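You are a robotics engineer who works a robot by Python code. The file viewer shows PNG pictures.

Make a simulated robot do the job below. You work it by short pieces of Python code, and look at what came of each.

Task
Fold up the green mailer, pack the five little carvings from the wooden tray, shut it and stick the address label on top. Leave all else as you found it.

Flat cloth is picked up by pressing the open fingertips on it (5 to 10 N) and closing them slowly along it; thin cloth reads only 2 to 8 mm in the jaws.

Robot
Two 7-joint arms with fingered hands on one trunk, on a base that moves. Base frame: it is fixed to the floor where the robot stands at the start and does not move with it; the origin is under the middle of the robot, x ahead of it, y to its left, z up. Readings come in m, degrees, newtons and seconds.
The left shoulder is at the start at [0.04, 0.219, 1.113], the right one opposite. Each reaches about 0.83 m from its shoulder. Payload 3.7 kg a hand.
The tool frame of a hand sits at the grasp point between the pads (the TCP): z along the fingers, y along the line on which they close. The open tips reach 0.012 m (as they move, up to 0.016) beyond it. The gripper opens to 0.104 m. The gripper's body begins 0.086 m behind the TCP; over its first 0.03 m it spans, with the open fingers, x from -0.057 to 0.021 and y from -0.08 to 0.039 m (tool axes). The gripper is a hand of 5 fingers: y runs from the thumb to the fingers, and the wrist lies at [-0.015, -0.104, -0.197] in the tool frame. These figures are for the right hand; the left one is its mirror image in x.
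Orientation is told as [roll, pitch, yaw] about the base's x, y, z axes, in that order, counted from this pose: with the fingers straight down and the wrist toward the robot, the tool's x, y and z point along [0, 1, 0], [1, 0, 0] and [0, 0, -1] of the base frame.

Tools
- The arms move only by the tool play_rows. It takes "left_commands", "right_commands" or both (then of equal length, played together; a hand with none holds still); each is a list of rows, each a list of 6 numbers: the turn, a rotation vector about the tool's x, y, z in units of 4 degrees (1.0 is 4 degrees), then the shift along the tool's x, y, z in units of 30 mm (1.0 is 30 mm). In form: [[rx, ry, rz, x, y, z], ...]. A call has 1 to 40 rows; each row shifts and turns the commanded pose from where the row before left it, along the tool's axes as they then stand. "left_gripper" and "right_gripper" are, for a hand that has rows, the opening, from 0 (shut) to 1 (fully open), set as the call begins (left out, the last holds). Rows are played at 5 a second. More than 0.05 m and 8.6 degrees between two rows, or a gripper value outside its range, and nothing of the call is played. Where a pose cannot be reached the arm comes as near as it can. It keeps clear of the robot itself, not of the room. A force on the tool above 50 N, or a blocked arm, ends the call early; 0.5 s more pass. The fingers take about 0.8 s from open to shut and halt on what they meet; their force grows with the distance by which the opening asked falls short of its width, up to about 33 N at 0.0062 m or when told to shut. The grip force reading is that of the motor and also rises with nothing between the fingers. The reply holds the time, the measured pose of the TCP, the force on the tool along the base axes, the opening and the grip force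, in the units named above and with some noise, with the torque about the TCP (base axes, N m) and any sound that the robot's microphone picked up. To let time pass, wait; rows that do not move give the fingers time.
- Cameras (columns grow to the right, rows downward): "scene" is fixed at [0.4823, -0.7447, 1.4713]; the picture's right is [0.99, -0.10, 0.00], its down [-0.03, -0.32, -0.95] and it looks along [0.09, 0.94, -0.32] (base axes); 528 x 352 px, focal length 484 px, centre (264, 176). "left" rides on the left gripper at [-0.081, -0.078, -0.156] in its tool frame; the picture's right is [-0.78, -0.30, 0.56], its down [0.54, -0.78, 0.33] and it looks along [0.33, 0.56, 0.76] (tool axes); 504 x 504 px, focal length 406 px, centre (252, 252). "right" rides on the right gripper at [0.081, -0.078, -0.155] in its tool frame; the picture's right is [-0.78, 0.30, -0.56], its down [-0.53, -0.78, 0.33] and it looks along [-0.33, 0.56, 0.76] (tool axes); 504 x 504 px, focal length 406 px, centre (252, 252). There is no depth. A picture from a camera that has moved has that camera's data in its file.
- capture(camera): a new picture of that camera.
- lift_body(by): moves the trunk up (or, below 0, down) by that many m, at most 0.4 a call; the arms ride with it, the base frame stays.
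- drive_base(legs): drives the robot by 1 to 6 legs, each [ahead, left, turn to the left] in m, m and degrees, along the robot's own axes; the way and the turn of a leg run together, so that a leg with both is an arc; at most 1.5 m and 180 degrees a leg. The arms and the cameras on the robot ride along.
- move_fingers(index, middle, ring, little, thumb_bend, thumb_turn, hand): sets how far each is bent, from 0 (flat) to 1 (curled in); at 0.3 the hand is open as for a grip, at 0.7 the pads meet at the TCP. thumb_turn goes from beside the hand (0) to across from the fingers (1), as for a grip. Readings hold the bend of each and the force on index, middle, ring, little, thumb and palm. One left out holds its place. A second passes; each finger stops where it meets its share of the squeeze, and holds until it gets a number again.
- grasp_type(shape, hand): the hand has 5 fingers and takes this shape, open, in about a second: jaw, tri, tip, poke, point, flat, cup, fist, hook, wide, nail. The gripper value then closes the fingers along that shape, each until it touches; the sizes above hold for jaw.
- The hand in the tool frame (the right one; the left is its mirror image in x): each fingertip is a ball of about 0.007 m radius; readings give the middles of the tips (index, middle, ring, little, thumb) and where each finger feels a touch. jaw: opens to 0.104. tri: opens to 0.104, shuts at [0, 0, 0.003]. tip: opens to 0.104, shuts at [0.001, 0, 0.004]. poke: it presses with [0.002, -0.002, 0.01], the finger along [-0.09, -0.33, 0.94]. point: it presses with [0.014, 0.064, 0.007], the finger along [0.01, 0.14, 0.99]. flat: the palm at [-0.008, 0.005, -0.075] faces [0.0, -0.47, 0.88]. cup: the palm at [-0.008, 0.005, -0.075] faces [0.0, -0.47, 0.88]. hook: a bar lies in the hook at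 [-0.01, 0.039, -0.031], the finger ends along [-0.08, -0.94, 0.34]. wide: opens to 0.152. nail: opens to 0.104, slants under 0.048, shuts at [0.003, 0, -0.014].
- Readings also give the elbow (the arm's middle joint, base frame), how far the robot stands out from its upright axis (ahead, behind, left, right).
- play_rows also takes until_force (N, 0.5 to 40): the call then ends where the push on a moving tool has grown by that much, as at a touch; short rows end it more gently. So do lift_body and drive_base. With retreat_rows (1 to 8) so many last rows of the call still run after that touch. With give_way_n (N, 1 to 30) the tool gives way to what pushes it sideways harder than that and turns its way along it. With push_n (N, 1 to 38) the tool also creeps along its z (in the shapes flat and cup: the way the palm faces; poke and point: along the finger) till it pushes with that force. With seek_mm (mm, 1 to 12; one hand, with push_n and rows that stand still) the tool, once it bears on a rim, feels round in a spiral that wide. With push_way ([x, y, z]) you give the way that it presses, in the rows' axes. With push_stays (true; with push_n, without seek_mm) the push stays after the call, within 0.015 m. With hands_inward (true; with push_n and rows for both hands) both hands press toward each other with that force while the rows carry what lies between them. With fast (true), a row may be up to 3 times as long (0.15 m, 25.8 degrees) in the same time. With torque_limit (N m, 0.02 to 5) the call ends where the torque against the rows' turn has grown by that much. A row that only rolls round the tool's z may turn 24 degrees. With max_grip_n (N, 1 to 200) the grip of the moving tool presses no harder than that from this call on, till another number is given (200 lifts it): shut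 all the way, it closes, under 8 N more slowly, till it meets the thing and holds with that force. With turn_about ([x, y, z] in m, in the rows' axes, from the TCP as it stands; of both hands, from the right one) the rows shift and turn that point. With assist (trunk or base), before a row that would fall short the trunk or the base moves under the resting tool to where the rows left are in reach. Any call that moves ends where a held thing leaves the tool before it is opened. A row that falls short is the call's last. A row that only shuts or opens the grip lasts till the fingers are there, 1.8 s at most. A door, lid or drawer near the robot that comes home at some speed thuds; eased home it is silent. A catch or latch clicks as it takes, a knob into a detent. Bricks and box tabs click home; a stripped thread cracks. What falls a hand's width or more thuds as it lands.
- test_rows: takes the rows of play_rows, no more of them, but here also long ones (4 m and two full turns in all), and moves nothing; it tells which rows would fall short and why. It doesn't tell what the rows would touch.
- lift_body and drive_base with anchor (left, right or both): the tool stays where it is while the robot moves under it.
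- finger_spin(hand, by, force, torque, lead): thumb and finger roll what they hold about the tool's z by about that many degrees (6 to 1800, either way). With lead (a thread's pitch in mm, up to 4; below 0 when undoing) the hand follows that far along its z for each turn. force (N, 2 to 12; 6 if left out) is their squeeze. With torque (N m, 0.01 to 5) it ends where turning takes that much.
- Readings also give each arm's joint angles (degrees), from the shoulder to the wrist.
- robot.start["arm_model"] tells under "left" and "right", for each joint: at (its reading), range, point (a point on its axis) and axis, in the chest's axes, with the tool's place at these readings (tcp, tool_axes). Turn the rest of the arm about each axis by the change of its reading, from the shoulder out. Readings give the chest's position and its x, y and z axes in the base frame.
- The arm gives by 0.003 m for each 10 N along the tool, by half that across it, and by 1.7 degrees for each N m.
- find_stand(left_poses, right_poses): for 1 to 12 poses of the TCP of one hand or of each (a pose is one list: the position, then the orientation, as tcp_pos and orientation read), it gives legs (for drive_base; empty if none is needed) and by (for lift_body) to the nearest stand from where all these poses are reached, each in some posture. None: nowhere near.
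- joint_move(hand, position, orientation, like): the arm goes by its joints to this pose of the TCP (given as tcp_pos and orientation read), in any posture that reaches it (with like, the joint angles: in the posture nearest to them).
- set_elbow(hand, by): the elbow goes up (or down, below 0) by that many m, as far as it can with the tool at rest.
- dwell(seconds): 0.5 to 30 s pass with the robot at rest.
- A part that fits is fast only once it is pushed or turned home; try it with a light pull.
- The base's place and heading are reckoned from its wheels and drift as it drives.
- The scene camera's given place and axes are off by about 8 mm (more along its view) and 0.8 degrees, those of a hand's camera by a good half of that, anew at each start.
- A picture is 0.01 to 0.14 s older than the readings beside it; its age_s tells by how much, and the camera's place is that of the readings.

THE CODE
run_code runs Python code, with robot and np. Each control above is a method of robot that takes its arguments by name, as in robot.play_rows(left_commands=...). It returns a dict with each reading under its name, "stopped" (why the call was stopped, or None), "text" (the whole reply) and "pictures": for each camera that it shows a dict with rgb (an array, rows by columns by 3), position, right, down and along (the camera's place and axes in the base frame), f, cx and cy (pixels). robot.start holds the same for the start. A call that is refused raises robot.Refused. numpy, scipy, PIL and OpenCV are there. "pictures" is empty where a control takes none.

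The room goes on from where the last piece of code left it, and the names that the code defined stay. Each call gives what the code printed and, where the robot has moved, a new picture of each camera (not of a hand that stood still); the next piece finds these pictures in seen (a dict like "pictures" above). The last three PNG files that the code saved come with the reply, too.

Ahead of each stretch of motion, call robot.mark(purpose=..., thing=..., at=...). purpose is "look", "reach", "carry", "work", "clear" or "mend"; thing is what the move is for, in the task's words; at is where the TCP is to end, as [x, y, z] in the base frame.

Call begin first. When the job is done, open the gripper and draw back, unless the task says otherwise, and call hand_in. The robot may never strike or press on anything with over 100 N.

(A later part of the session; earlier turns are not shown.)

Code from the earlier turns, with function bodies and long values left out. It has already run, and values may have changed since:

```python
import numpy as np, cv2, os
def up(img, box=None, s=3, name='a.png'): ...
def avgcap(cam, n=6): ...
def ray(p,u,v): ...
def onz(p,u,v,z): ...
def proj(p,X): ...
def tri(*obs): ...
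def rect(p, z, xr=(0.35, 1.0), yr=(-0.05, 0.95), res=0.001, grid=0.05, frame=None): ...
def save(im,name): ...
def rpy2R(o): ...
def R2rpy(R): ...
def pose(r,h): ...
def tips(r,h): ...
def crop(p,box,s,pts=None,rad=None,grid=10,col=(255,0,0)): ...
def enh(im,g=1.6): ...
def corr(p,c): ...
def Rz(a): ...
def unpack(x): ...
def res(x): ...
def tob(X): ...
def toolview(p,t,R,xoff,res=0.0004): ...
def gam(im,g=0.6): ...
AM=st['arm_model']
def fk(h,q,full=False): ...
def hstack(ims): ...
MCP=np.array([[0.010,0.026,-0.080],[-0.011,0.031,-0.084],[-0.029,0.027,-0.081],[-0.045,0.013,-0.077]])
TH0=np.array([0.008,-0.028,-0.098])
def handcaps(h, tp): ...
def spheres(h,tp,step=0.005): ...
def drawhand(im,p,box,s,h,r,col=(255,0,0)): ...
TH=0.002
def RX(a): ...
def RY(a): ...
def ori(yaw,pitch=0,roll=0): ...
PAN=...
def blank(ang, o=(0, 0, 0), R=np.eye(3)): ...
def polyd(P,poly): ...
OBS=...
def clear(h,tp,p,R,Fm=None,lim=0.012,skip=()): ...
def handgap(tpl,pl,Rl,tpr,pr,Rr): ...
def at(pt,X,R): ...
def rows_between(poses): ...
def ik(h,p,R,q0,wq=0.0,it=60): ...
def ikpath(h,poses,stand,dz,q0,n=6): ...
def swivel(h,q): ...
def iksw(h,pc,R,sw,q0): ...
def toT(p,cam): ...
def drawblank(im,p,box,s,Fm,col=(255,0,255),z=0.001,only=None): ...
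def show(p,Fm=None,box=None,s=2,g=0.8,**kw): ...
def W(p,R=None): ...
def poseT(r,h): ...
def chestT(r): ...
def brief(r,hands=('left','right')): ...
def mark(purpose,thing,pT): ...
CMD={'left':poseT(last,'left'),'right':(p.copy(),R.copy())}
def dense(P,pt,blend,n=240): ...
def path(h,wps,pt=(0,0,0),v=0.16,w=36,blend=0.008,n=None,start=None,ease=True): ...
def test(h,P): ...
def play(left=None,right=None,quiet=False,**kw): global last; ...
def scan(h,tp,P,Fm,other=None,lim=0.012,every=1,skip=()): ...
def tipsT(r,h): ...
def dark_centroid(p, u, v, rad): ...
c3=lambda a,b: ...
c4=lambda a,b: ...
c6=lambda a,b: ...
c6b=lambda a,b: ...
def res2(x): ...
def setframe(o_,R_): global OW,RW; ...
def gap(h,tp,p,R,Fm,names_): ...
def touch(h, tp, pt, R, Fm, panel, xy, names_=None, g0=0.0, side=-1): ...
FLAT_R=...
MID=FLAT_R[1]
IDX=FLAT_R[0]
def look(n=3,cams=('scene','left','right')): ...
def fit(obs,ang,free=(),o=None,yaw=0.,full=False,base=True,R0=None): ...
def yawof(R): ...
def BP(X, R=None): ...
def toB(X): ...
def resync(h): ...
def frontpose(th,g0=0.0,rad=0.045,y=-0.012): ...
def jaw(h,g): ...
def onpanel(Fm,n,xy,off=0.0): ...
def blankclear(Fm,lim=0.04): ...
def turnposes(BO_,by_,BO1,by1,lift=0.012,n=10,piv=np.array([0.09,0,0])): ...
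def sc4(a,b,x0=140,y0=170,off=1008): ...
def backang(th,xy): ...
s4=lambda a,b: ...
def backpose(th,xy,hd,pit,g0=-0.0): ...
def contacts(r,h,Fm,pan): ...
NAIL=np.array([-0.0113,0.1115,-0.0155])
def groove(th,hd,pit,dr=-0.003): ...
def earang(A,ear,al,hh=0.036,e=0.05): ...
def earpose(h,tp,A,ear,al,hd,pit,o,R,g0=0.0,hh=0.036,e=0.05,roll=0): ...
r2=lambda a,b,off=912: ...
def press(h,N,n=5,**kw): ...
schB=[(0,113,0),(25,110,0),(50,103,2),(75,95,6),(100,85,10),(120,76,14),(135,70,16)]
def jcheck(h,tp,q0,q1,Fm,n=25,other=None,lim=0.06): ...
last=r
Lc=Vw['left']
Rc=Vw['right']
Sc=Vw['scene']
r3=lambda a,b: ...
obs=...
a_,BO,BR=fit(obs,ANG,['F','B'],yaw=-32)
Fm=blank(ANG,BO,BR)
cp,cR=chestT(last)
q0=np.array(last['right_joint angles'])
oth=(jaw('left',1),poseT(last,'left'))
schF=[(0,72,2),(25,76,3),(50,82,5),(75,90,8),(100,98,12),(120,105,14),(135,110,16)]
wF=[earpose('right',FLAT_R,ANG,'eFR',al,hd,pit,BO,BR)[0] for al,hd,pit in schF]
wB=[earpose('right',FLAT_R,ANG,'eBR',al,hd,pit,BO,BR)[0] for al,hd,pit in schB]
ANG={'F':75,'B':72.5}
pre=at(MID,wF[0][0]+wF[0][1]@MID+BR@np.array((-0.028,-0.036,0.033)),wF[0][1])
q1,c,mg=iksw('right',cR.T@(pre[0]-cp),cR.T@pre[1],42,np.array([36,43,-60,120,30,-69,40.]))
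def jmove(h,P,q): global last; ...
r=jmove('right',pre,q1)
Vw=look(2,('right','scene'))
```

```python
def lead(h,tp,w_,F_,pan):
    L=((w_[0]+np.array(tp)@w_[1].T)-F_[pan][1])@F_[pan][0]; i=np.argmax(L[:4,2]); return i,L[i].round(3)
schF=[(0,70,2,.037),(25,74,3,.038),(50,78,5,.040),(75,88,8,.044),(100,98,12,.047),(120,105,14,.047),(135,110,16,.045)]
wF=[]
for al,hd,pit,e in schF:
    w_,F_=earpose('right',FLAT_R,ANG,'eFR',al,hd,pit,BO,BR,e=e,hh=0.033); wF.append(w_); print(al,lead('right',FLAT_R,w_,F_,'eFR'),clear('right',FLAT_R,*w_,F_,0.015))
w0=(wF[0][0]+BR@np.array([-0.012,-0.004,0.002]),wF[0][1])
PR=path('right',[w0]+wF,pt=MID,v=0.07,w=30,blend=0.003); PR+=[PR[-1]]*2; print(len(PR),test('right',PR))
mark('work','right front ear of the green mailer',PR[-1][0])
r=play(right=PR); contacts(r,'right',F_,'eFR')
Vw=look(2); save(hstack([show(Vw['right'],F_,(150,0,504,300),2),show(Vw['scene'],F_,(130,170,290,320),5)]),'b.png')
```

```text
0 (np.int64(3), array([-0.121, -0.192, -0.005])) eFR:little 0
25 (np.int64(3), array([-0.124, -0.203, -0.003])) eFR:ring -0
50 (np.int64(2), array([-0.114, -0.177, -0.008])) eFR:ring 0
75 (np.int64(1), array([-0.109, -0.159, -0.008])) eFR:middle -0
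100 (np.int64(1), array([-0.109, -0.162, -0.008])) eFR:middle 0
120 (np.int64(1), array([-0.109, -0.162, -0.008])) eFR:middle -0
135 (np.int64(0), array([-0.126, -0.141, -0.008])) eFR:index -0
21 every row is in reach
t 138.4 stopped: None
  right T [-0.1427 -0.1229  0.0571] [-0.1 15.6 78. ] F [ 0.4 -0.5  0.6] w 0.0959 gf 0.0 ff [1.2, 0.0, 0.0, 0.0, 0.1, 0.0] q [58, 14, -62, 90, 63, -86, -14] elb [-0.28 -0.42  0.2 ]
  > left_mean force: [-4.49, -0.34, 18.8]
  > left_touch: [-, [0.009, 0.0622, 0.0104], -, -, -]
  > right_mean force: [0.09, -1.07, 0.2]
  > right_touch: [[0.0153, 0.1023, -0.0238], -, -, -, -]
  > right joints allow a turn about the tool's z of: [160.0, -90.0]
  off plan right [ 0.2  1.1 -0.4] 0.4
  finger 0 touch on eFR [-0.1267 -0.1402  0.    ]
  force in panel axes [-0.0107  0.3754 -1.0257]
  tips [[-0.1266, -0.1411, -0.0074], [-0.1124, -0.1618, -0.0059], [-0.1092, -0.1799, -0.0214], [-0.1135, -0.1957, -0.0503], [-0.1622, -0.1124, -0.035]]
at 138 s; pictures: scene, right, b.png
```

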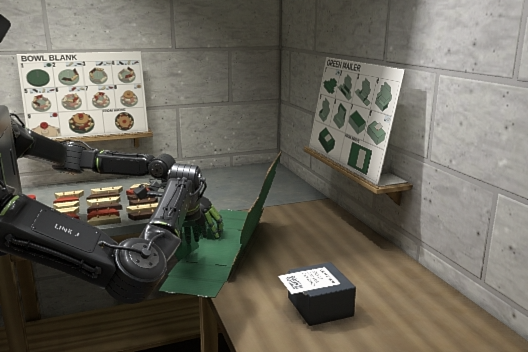

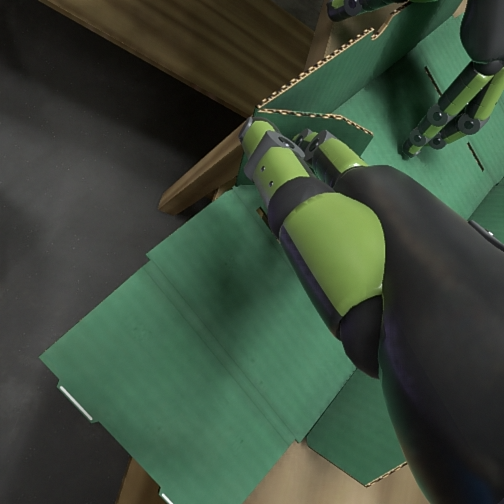

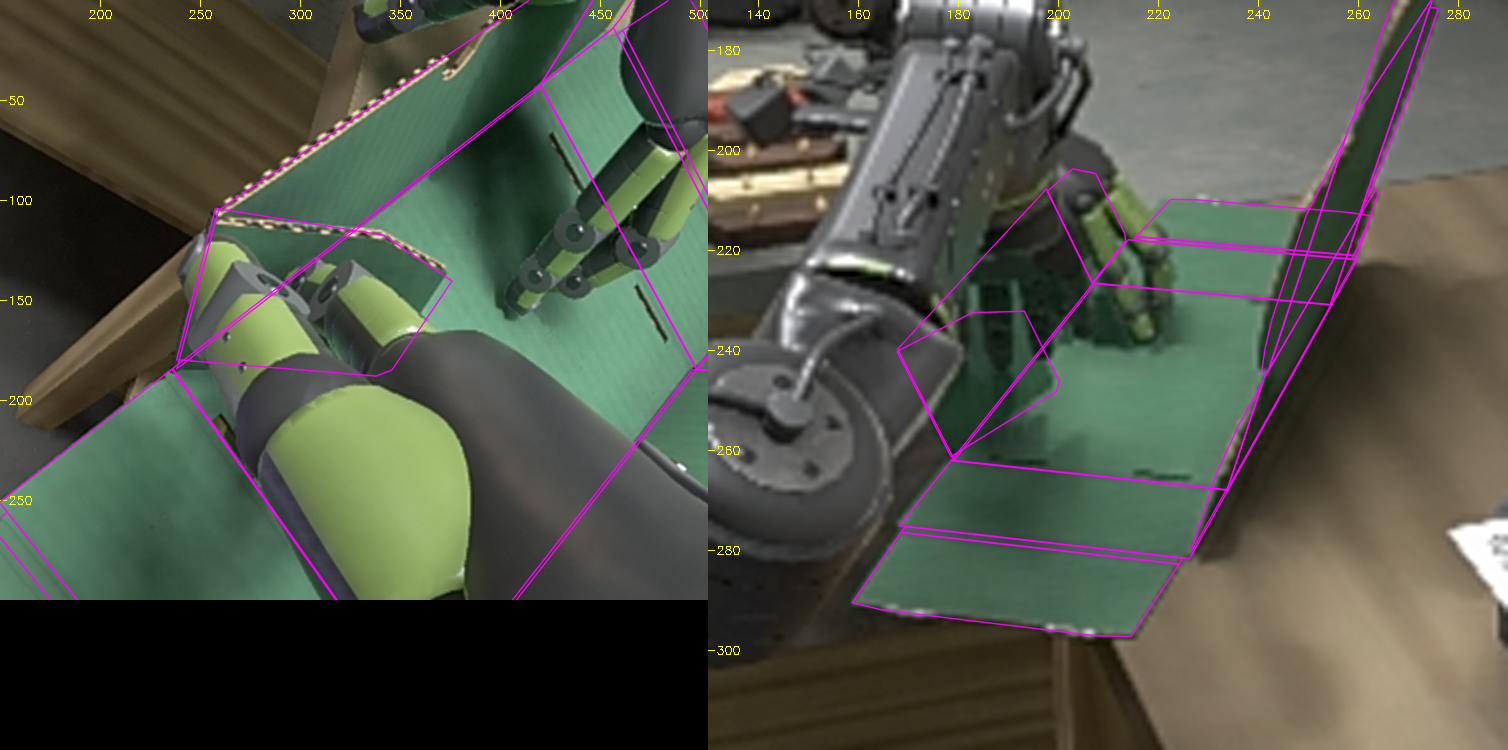

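```python
def earang(A,ear,al,hh=0.036,e=0.05):
    a=dict(A); N=0.0005*min(al,65)/e; wall=ear[1]
    a[wall]=min(A[wall]+N*hh*np.cos(np.radians(al))/0.003,91); a[ear]=al; return a
A2={**ANG,'eFR':72}
schB=[(0,112,0,.047),(25,110,0,.047),(50,103,2,.047),(75,95,6,.047),(100,85,10,.047),(120,76,14,.046),(137,68,16,.044)]
wB=[]
for al,hd,pit,e in schB:
    w_,FB_=earpose('right',FLAT_R,A2,'eBR',al,hd,pit,BO,BR,e=e,hh=0.031); wB.append(w_); print(al,lead('right',FLAT_R,w_,FB_,'eBR'),clear('right',FLAT_R,*w_,FB_,0.02))
back=[earpose('right',FLAT_R,ANG,'eFR',al,hd,pit,BO,BR,e=0.048,hh=0.033)[0] for al,hd,pit in ((112,104,13),(88,100,9),(65,100,6))]
t0=toB(wB[0][0]+wB[0][1]@MID); print(t0)
via=[at(MID,BP((0.0,-0.20,0.045)),BR@ori(104,3)),at(MID,BP((0.07,-0.222,0.05)),BR@ori(108,1)),at(MID,BP((0.125,-0.212,0.045)),BR@ori(111,0)),at(MID,BP(t0+[0.016,-0.006,0.004]),wB[0][1])]
PR=path('right',back+via,pt=MID,v=0.12,w=30,blend=0.005); print(len(PR),test('right',PR)); scan('right',FLAT_R,PR[5:],blank(A2,BO,BR),None,0.022,skip=('table','SR','IR','rimR'))
```

```text
0 (np.int64(0), array([ 0.109, -0.178, -0.008])) table:middle 15 eBR:index 0
25 (np.int64(0), array([ 0.109, -0.185, -0.008])) eBR:index -0
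50 (np.int64(0), array([ 0.109, -0.187, -0.008])) eBR:index 0
75 (np.int64(1), array([ 0.107, -0.162, -0.008])) eBR:middle 0
100 (np.int64(1), array([ 0.107, -0.162, -0.008])) eFR:thumb 16 eBR:middle -0 DR:little 17
120 (np.int64(1), array([ 0.107, -0.161, -0.008])) B:little 17 eFR:thumb 17 eBR:middle -0 DR:little 14
137 (np.int64(2), array([ 0.122, -0.141, -0.008])) B:little 12 lid:little 17 eBR:ring -0 DR:little 11
[ 0.1122 -0.162   0.0201]
17 every row is in reach
   row 0 eFR:ring 20 
   row 9 label:little 20 eBR:index 18 
   row 10 label:palm 18 eBR:index 13 
   row 11 label:palm 16 eBR:index 14
at 138 s; pictures: scene
```

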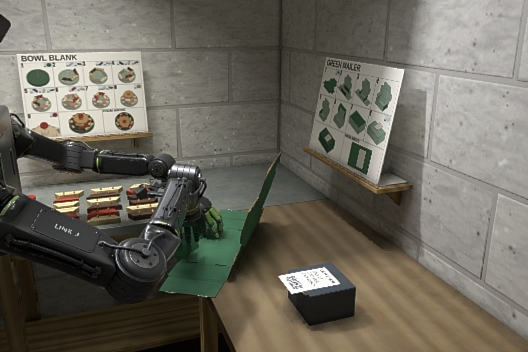

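```python
schB=[(0,104,5,.044),(25,104,5,.036),(50,104,5,.036),(75,96,7,.043),(100,85,10,.047),(120,76,13,.046),(137,70,14,.044)]
wB=[]
for al,hd,pit,e in schB:
    w_,FB_=earpose('right',FLAT_R,A2,'eBR',al,hd,pit,BO,BR,e=e,hh=0.031); wB.append(w_); print(al,lead('right',FLAT_R,w_,FB_,'eBR'),clear('right',FLAT_R,*w_,FB_,0.025))
t0=toB(wB[0][0]+wB[0][1]@MID)
via=[at(MID,BP((0.0,-0.195,0.045)),BR@ori(101,6)),at(MID,BP((0.07,-0.216,0.05)),BR@ori(102,6)),at(MID,BP((0.122,-0.205,0.045)),BR@ori(104,6)),at(MID,BP(t0+[0.013,-0.004,0.004]),wB[0][1])]
PR=path('right',back+via,pt=MID,v=0.11,w=30,blend=0.004); print(len(PR),test('right',PR)); scan('right',FLAT_R,PR[5:],blank(A2,BO,BR),None,0.028,skip=('table','SR','IR','rimR'))
```

```text
0 (np.int64(0), array([ 0.109, -0.172, -0.011])) table:middle 14 eBR:index 0
25 (np.int64(0), array([ 0.11 , -0.172, -0.008])) table:middle 23 eBR:index 0 SR:middle 24
50 (np.int64(0), array([ 0.11 , -0.176, -0.008])) eBR:index -0
75 (np.int64(1), array([ 0.107, -0.158, -0.008])) B:ring 22 eBR:middle -0 DR:little 19
100 (np.int64(1), array([ 0.107, -0.162, -0.008])) B:ring 24 eFR:thumb 16 eBR:middle -0 DR:little 17
120 (np.int64(1), array([ 0.107, -0.161, -0.008])) B:little 17 lid:little 23 eFR:thumb 16 eBR:middle 0 DR:little 14
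137 (np.int64(2), array([ 0.122, -0.141, -0.008])) B:little 11 lid:little 16 eBR:ring -0 DR:little 10
18 every row is in reach
   row 0 eFR:ring 16 
   row 1 eFR:middle 28 
   row 5 eBR:ring 26 
   row 6 eBR:ring 24 
   row 7 eBR:middle 19 
   row 8 eBR:middle 20 
   row 9 eBR:index 20 
   row 10 eBR:index 10 
   row 11 eBR:index 11 
   row 12 eBR:index 12
at 138 s; pictures: scene
```

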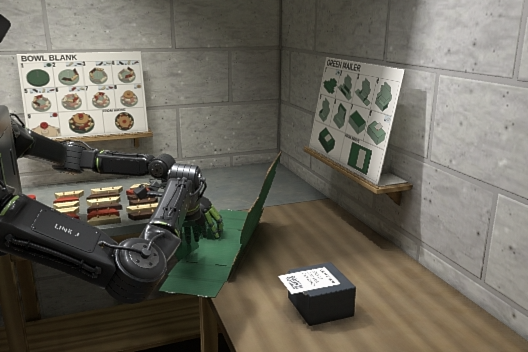

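```python
mark('reach','right back ear of the green mailer',PR[-1][0])
r=play(right=PR); Fm=blank(A2,BO,BR)
Vw=look(3); save(hstack([show(Vw['right'],Fm,(50,0,504,300),2),show(Vw['scene'],Fm,(130,170,340,320),5)]),'b.png')
```

```text
t 142.3 stopped: None
  right T [-0.0359 -0.2819  0.0152] [-0.1  5.  72.1] F [ 0.4 -0.2 -0.4] w 0.0959 gf 0.0 ff [0.0, 0.0, 0.1, 0.0, 0.1, 0.1] q [54, 29, -52, 72, 77, -72, -45] elb [-0.31 -0.5   0.2 ]
  > left_touch: [-, [0.0092, 0.0618, 0.0108], -, -, -]
  > right joints allow a turn about the tool's z of: [170.0, -50.0]
  off plan right [-0.2 -1.  -0.1] 0.2
at 142 s; pictures: scene, right, b.png
```

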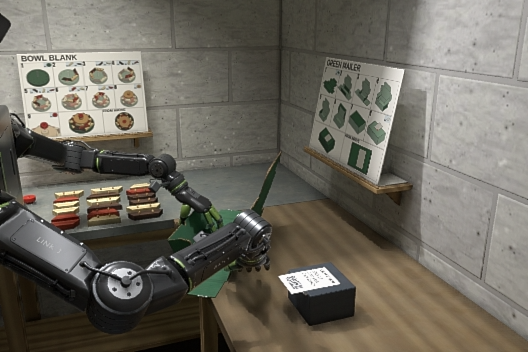

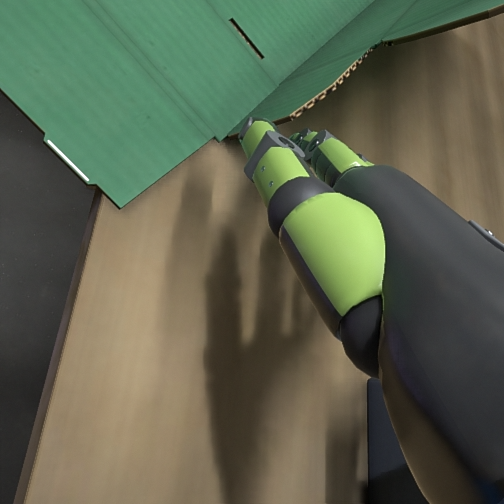

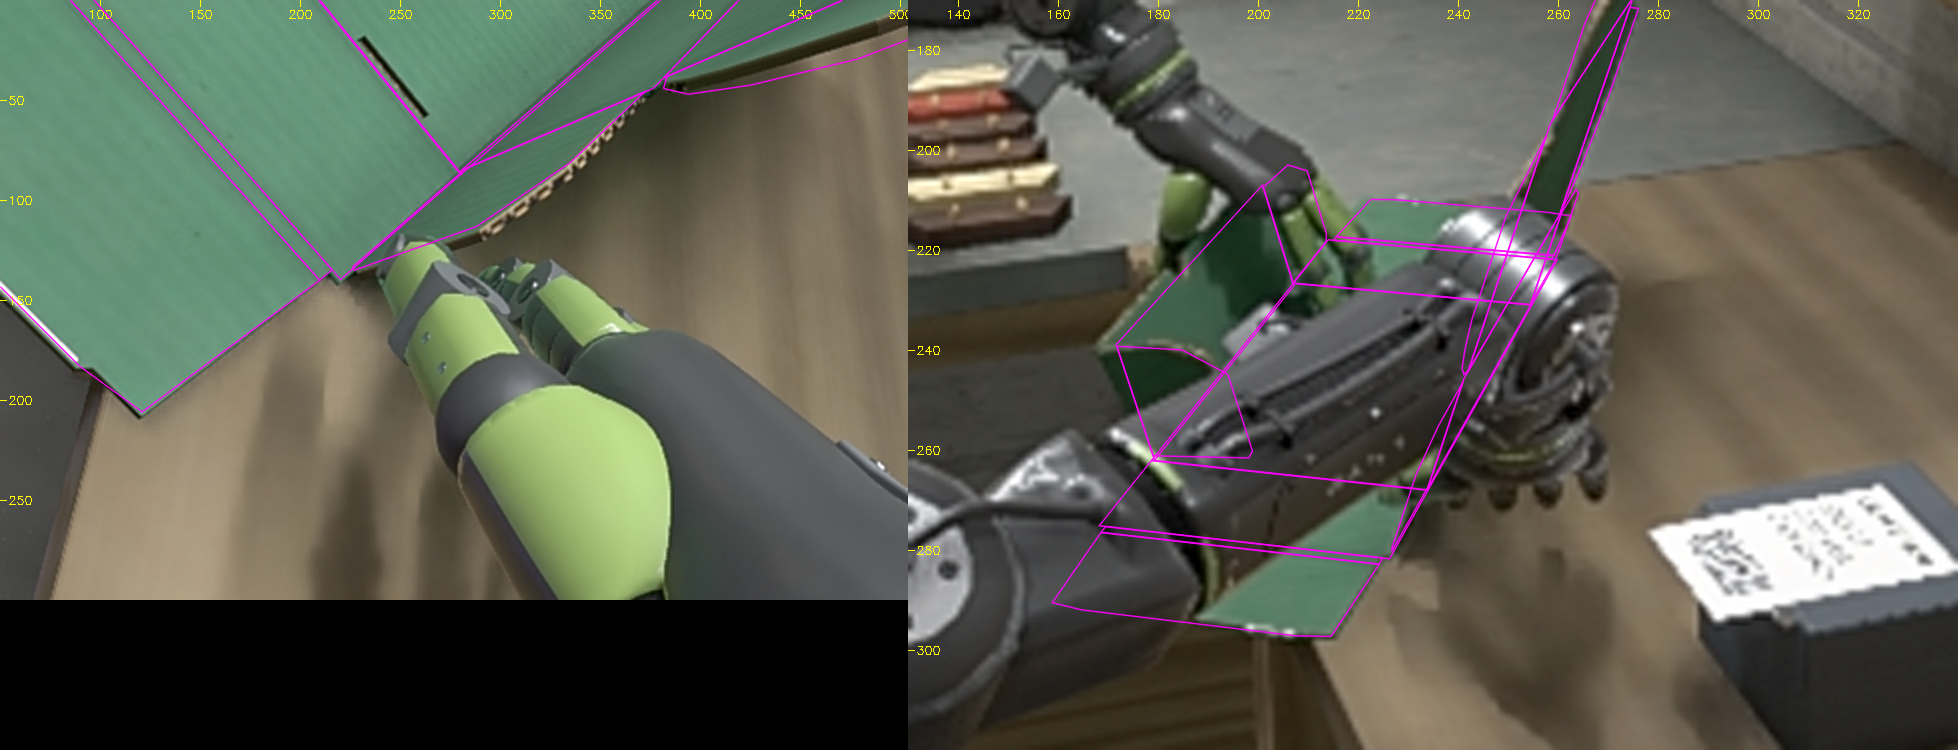

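```python
PR=path('right',wB,pt=MID,v=0.07,w=30,blend=0.003); print(len(PR),test('right',PR))
mark('work','right back ear of the green mailer',PR[-1][0])
r=play(right=PR); contacts(r,'right',FB_,'eBR')
Vw=look(2); save(hstack([show(Vw['right'],FB_,(100,0,504,300),2),show(Vw['scene'],FB_,(130,130,340,320),5)]),'b.png')
```

```text
15 every row is in reach
t 145.6 stopped: None
  right T [-0.1077 -0.1373  0.0504] [ 0.1 13.8 38.2] F [-0.6 -0.7  0.8] w 0.0 gf 0.0 ff [0.0, 0.7, 0.0, 0.0, 0.1, 0.0] q [55, 15, -60, 92, 46, -86, 23] elb [-0.28 -0.43  0.19]
  > left_touch: [-, [0.0094, 0.0623, 0.0113], -, -, -]
  > right_touch: [-, [-0.0138, 0.1162, -0.0202], -, -, -]
  > right joints allow a turn about the tool's z of: [130.0, -100.0]
  off plan right [-0.5  0.3 -0.7] 0.3
  finger 1 touch on eBR [ 0.1095 -0.1639  0.0019]
  force in panel axes [ 0.683   0.348  -0.9232]
  tips [[0.1065, -0.1792, -0.027], [0.1093, -0.1637, -0.0087], [0.1222, -0.1423, -0.0072], [0.1429, -0.1192, -0.0191], [0.1197, -0.1948, -0.0764]]
at 146 s; pictures: scene, right, b.png
```

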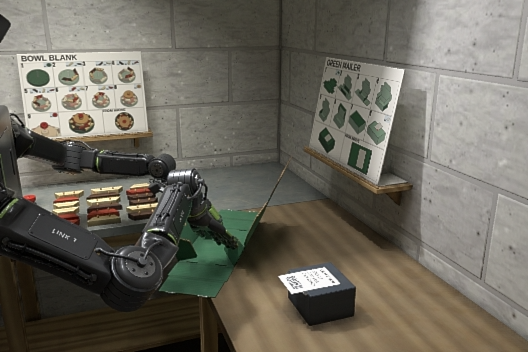

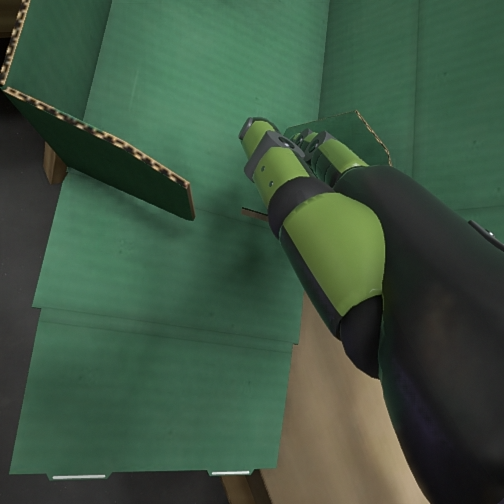

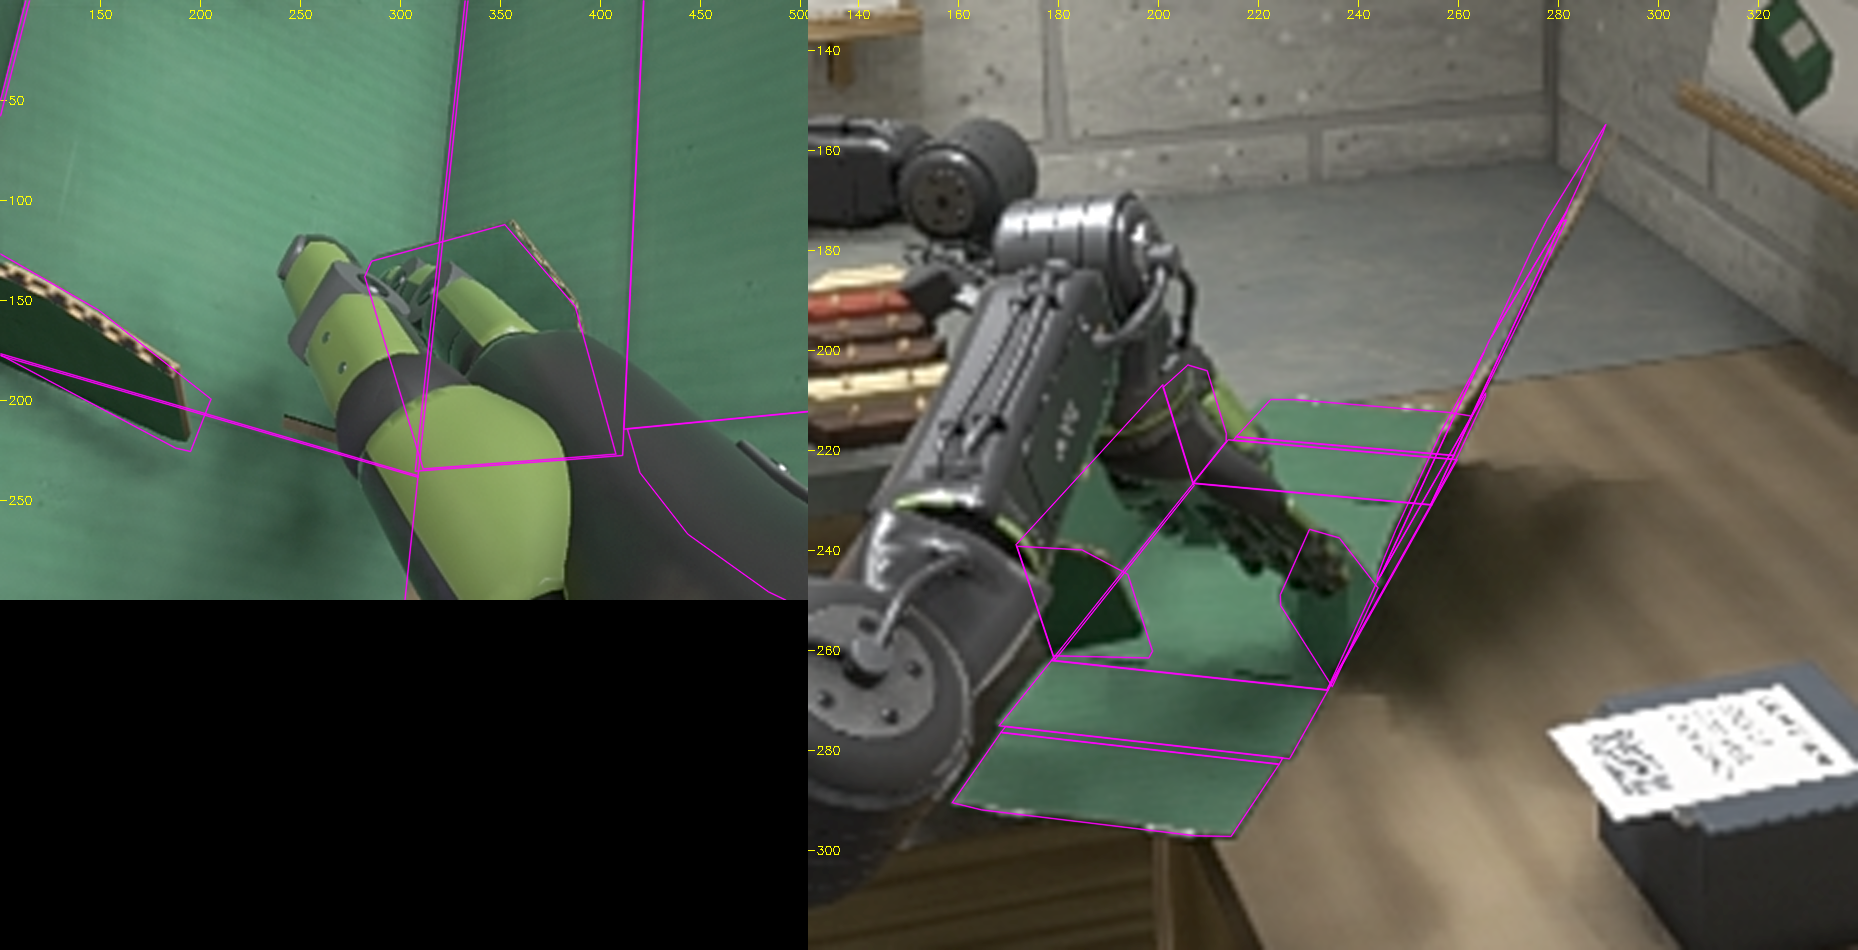

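```python
import time
print(OBS)
for k,v in PAN.items(): print(k,v[0],v[1],v[2],np.round(np.array(v[3]),4).tolist())
```

```text
{'table': ((-0.105, -0.93, -0.035), (0.44, 0.258, -0.002)), 'bench': ((-1.5, 0.26, -0.045), (0.44, 0.9, -0.001)), 'disp': ((0.063, -0.412, 0), (0.175, -0.29, 0.074)), 'label': ((0.029, -0.392, 0.07), (0.148, -0.31, 0.076)), 'shelf': ((0.33, -0.22, 0.16), (0.45, 0.27, 0.56)), 'wall': ((0.44, -1, -1), (0.6, 1, 1)), 'parts': ((-0.6, 0.28, 0), (-0.125, 0.7, 0.035))}
base None None None [[-0.076, -0.1175], [0.076, -0.1175], [0.076, 0.1175], [-0.076, 0.1175]]
F base (-0.076, 0) (0, 1) [[-0.144, -0.1155], [-0.076, -0.1155], [-0.076, 0.1155], [-0.144, 0.1155]]
B base (0.076, 0) (0, -1) [[0.076, -0.1155], [0.145, -0.1155], [0.145, 0.1155], [0.076, 0.1155]]
lid B (0.145, 0) (0, -1) [[0.145, -0.1075], [0.29, -0.1075], [0.29, 0.1075], [0.145, 0.1075]]
T lid (0.29, 0) (0, -1) [[0.29, -0.102], [0.343, -0.102], [0.353, -0.088], [0.353, 0.088], [0.343, 0.102], [0.29, 0.102]]
eFL F (0, 0.115) (1, 0) [[-0.078, 0.115], [-0.078, 0.182], [-0.082, 0.186], [-0.126, 0.186], [-0.14, 0.16], [-0.1425, 0.115]]
eBL B (0, 0.115) (1, 0) [[0.078, 0.115], [0.078, 0.182], [0.082, 0.186], [0.126, 0.186], [0.14, 0.16], [0.1425, 0.115]]
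DL lid (0, 0.1075) (1, 0) [[0.146, 0.1075], [0.15, 0.121], [0.163, 0.139], [0.182, 0.154], [0.205, 0.166], [0.263, 0.166], [0.283, 0.1075]]
SL base (0, 0.117) (1, 0) [[-0.076, 0.117], [0.076, 0.117], [0.076, 0.1875], [-0.076, 0.1875]]
rimL SL (0, 0.1875) (1, 0) [[-0.0725, 0.1875], [0.0725, 0.1875], [0.0725, 0.1935], [-0.0725, 0.1935]]
IL rimL (0, 0.1935) (1, 0) [[-0.0725, 0.1935], [0.0725, 0.1935], [0.0692, 0.26], [0.053, 0.263], [-0.053, 0.263], [-0.0692, 0.26]]
eFR F (0, -0.115) (-1, 0) [[-0.078, -0.115], [-0.078, -0.182], [-0.082, -0.186], [-0.126, -0.186], [-0.14, -0.16], [-0.1425, -0.115]]
eBR B (0, -0.115) (-1, 0) [[0.078, -0.115], [0.078, -0.182], [0.082, -0.186], [0.126, -0.186], [0.14, -0.16], [0.1425, -0.115]]
DR lid (0, -0.1075) (-1, 0) [[0.146, -0.1075], [0.15, -0.121], [0.163, -0.139], [0.182, -0.154], [0.205, -0.166], [0.263, -0.166], [0.283, -0.1075]]
SR base (0, -0.117) (-1, 0) [[-0.076, -0.117], [0.076, -0.117], [0.076, -0.1875], [-0.076, -0.1875]]
rimR SR (0, -0.1875) (-1, 0) [[-0.0725, -0.1875], [0.0725, -0.1875], [0.0725, -0.1935], [-0.0725, -0.1935]]
IR rimR (0, -0.1935) (-1, 0) [[-0.0725, -0.1935], [0.0725, -0.1935], [0.0692, -0.26], [0.053, -0.263], [-0.053, -0.263], [-0.0692, -0.26]]
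at 146 s; pictures: none, as the robot has not moved
```

```python
L=look(3)
brief(last)
print(ANG,A2,BO,yawof(BR))
A_=dict(A2); A_['eBR']=137; A_['B']=64; A_['F']=69
Fm=blank(A_,BO,BR)
save(show(L['scene'],None,(100,80,400,300),5),'/tmp/a.png')
save(hstack([show(L['left'],None,None,2)[:,:1000],show(L['right'],None,None,2)[:,:990]]),'/tmp/b.png')
```

```text
t 145.6 stopped: None
  left T [-0.0585  0.0959  0.0094] [  0.1  -0.8 -33.1] F [-5.4  0.7 18.4] w 0.104 gf 0.0 ff [0.1, 18.8, 0.0, 0.0, 0.1, 0.0] q [44, 51, -53, 94, 62, -52, 1] elb [-0.39  0.32  0.21]
  right T [-0.1077 -0.1373  0.0504] [ 0.1 13.8 38.2] F [-0.6 -0.7  0.8] w 0.0 gf 0.0 ff [0.0, 0.7, 0.0, 0.0, 0.1, 0.0] q [55, 15, -60, 92, 46, -86, 23] elb [-0.28 -0.43  0.19]
  > left_touch: [-, [0.0094, 0.0623, 0.0113], -, -, -]
  > right_touch: [-, [-0.0138, 0.1162, -0.0202], -, -, -]
  > right joints allow a turn about the tool's z of: [130.0, -100.0]
{'F': 75, 'B': 72.5} {'F': 75, 'B': 72.5, 'eFR': 72} [-0.016   0.0225 -0.001 ] -32.03671876311821
at 146 s; pictures: a.png, b.png
```

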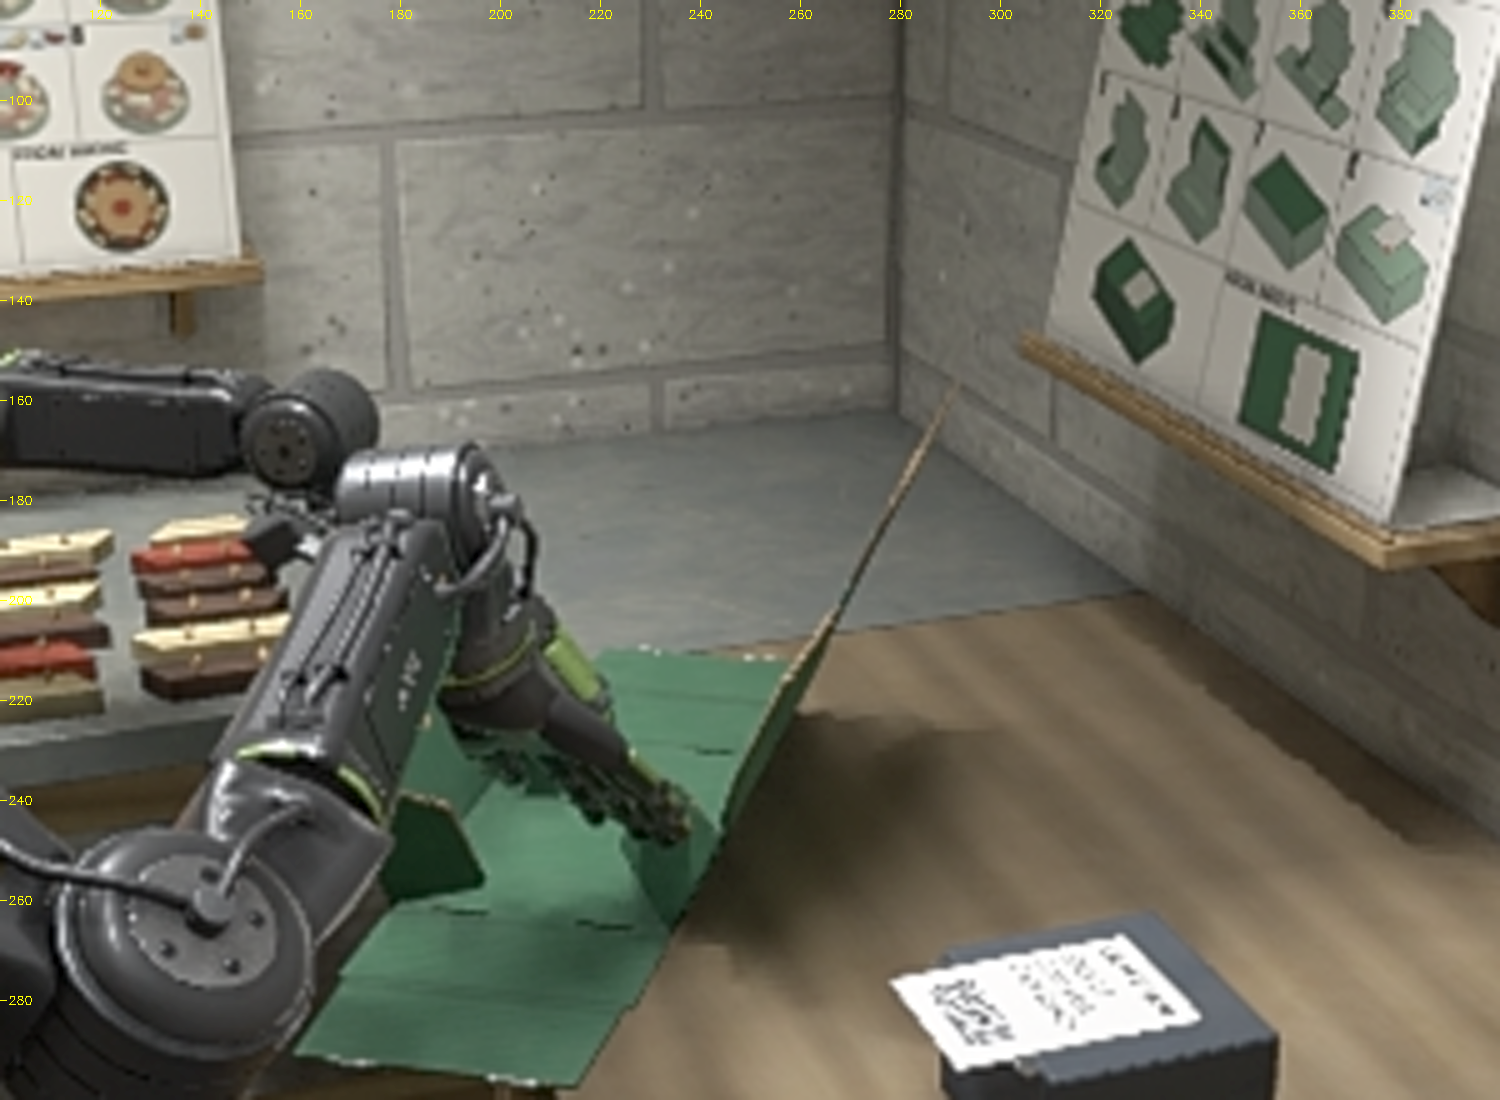

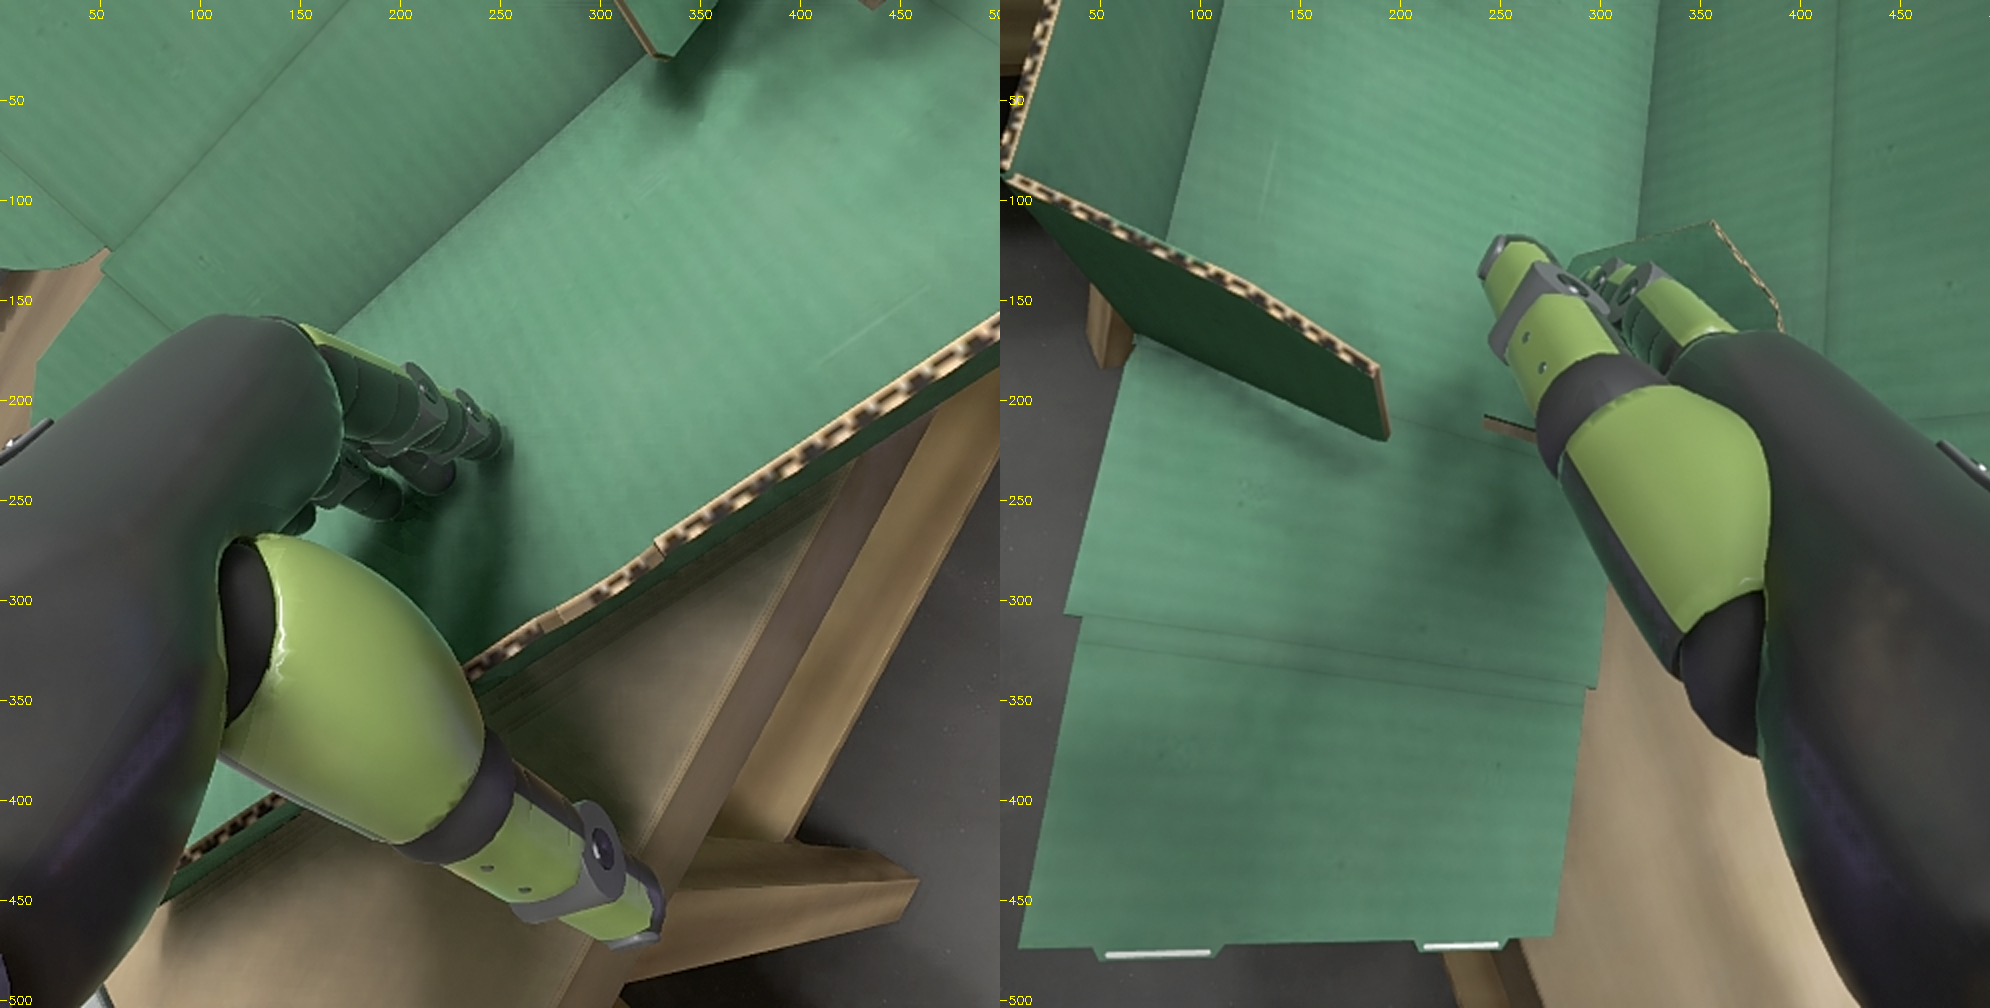

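```python
print(np.array(FLAT_R), MID, IDX, NAIL)
print([ (np.round(toB(w[0]),3), np.round(R2rpy(BR.T@w[1]),1)) for w in wB])
print(last['text'])
```

```text
[[ 0.012   0.096  -0.024 ]
 [-0.0113  0.104  -0.0165]
 [-0.0326  0.097  -0.024 ]
 [-0.0546  0.076  -0.036 ]
 [ 0.04    0.056  -0.0465]] [-0.0113  0.104  -0.0165] [ 0.012  0.096 -0.024] [-0.0113  0.1115 -0.0155]
[(array([ 0.131, -0.264,  0.011]), array([  0.,   5., 104.])), (array([ 0.103, -0.262,  0.02 ]), array([  0.,   5., 104.])), (array([ 0.078, -0.252,  0.026]), array([  0.,   5., 104.])), (array([ 0.046, -0.24 ,  0.036]), array([ 0.,  7., 96.])), (array([ 0.02 , -0.219,  0.045]), array([-0., 10., 85.])), (array([ 0.01 , -0.198,  0.051]), array([ 0., 13., 76.])), (array([ 0.008, -0.184,  0.051]), array([-0., 14., 70.]))]
time: 145.6
left_tcp_pos: [0.4275, 0.5914, 0.8618]
left_orientation: [0.1, -0.8, -18.9]
left_force: [-5.4, -0.6, 18.4]
left_still pressing with: 18
left_ft_torque: [-0.2, -1.1, -0.05]
left_grip_width: 0.104
left_grasp_force: 0.0
left_shape: jaw
left_bend: [0.3, 0.3, 0.3, 0.31, 0.3, 0.97]
left_finger forces: [0.1, 18.8, 0.0, 0.0, 0.1, 0.0]
left_fingertips: [[-0.0065, 0.0586, 0.0031], [0.0112, 0.0606, 0.0042], [0.0281, 0.0589, -0.0006], [0.0426, 0.0567, -0.0191], [-0.0006, -0.0595, 0.0023]]
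left_touch: [-, [0.0094, 0.0623, 0.0113], -, -, -]
left_joint angles: [43.8, 51.2, -53.1, 94.5, 62.0, -52.3, 1.3]
left_elbow: [0.0484, 0.722, 1.0665]
right_tcp_pos: [0.4369, 0.3533, 0.9028]
right_orientation: [0.1, 13.8, 52.4]
right_force: [-0.4, -0.8, 0.8]
right_ft_torque: [0.02, -0.03, -0.01]
right_grip_width: 0.0
right_grasp_force: 0.0
right_shape: flat
right_bend: [0.0, 0.0, 0.0, 0.0, 0.7, 0.0]
right_finger forces: [0.0, 0.7, 0.0, 0.0, 0.1, 0.0]
right_fingertips: [[0.0118, 0.0962, -0.0252], [-0.0096, 0.1065, -0.0207], [-0.0329, 0.0981, -0.0246], [-0.0551, 0.0762, -0.036], [0.0399, 0.0562, -0.0467]]
right_touch: [-, [-0.0138, 0.1162, -0.0202], -, -, -]
right_joint angles: [55.3, 15.3, -60.3, 92.1, 46.3, -85.9, 23.3]
right_elbow: [0.3362, 0.0276, 1.0446]
right joints allow a turn about the tool's z of: [130.0, -100.0]
trunk travel left (down, up): [-0.45, 0.021]
robot x, y, heading: [-0.025, 0.2355, 14.1]
stands out: [0.61, 0.308, 0.534, 0.357]
chest position: [-0.0278, 0.2332, 1.212]
chest axes: [[0.9696, 0.2447, 0.0007], [-0.2447, 0.9696, -0.0006], [-0.0008, 0.0004, 1.0]]
at 146 s; pictures: none, as the robot has not moved
```

```python
from scipy.optimize import minimize
print(MCP,TH0,TH, AM['right']['range'])
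def jawa(h,g):
    t=jaw(h,g).copy(); t[:,2]+=0.004*4*g*(1-g); return t
def chain(th):
    a=np.radians(np.cumsum(th)); d=np.c_[-np.cos(a),np.sin(a)]; Ls=np.array([0.0705,0.006,0.0665])
    return np.vstack([[0,-0.001],np.array([0,-0.001])+np.cumsum(d*Ls[:,None],0)]),d
def hand2d(g,pit,tip,ref=1):
    tp=jawa('right',g); sp,nm=spheres('right',tp,0.004); c,s=np.cos(np.radians(pit)),np.sin(np.radians(pit))
    M=np.array([[c,-s],[-s,-c]])  # rows: tool y, tool z in (s,z)
    P=(sp[:,1:3]-tp[ref,1:3])@M+tip
    return P,sp[:,3],nm,(tp[:,1:3]-tp[ref,1:3])@M+tip
def segd(P,a,b):
    d=b-a; t=np.clip((P-a)@d/(d@d),0,1); return np.linalg.norm(P-a-t[:,None]*d,axis=1),t*np.linalg.norm(d)
def sim2d(traj,k=(1,1,1),y=(65,65,65),sub=12):
    th=np.zeros(3); rest=np.zeros(3); k=np.array(k,float); y=np.array(y,float); out=[]
    traj=np.array(traj,float)
    for i in range(len(traj)-1):
        for s in np.linspace(0,1,sub+1)[1:]:
            g,pit,a,b=traj[i]+(traj[i+1]-traj[i])*s; P,r,nm,tp=hand2d(g,pit,np.array([a,b])); m=~np.isin(nm,['cam','wrist'])
            def E(x):
                V,d=chain(x); e=np.abs(x-rest); en=(k*np.where(e<y,0.5*e*e,y*e-0.5*y*y)).sum()+50*(np.maximum(x[1:]-140,0)**2).sum()+30*(np.minimum(x[0],0))**2+0.3*((x-th)**2).sum()*0.2
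                for j in range(3): en+=(np.maximum(r[m]+0.001-segd(P[m],V[j],V[j+1])[0],0)**2).sum()*3e8
                return en
            for it in range(3): th=minimize(E,th,method='SLSQP',bounds=[(t_-6,t_+6) for t_ in th]).x
            rest=np.clip(rest,th-y,th+y)
        V,d=chain(th); cs=[]
        for j in (0,2):
            dd,t=segd(P[m],V[j],V[j+1]); dd=dd-r[m]-0.001; ii=dd.argmin(); cs.append('%s %.0f@%.0f'%(nm[m][ii],dd[ii]*1000,t[ii]*1000))
        out.append((traj[i+1],th.copy(),cs))
    return out
def draw2d(out,cols=5):
    ims=[]
    for (g,pit,a,b),th,cs in out:
        im=np.full((380,400,3),255,np.uint8); f=lambda p:(int(280+p[0]*1300),int(280-p[1]*1300))
        P,r,nm,tp=hand2d(g,pit,np.array([a,b]))
        for p_,r_,n_ in zip(P,r,nm):
            if n_!='cam': cv2.circle(im,f(p_),int(r_*1300),(150,150,255) if n_!='thumb' else (255,150,150),1)
        V,d=chain(th); cv2.polylines(im,[np.array([f(v) for v in np.vstack([[0.09,-0.001],V])],np.int32)],False,(0,130,0),2)
        cv2.putText(im,str(np.round(th).astype(int))+' '+' | '.join(cs),(3,15),0,0.42,(0,0,0),1); ims.append(im)
    while len(ims)%cols: ims.append(np.full_like(ims[0],255))
    return np.vstack([np.hstack(ims[i:i+cols]) for i in range(0,len(ims),cols)])
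g=0.6
traj=[(g,-60,-0.122,-0.045),(g,-60,-0.122,-0.01),(g,-60,-0.117,0.03),(g,-60,-0.098,0.068),(g,-60,-0.065,0.098),(g,-60,-0.025,0.113),(g,-57,0.012,0.113),(g,-50,0.038,0.103),(g,-38,0.052,0.085),(g,-25,0.060,0.066),(0.45,-12,0.051,0.048),(0.25,-3,0.031,0.034),(0.07,0,0.014,0.03)]
o=sim2d(traj); save(draw2d(o),'/tmp/a.png')
o=sim2d(traj,k=(1,0.5,0.5)); save(draw2d(o),'/tmp/b.png')
```

```text
[[ 0.01   0.026 -0.08 ]
 [-0.011  0.031 -0.084]
 [-0.029  0.027 -0.081]
 [-0.045  0.013 -0.077]] [ 0.008 -0.028 -0.098] 0.002 [[-66.0, 170.0], [-23.0, 147.0], [-147.0, 147.0], [2.0, 144.0], [-164.0, 164.0], [-115.0, 115.0], [-172.0, 172.0]]
at 146 s; pictures: a.png, b.png
```

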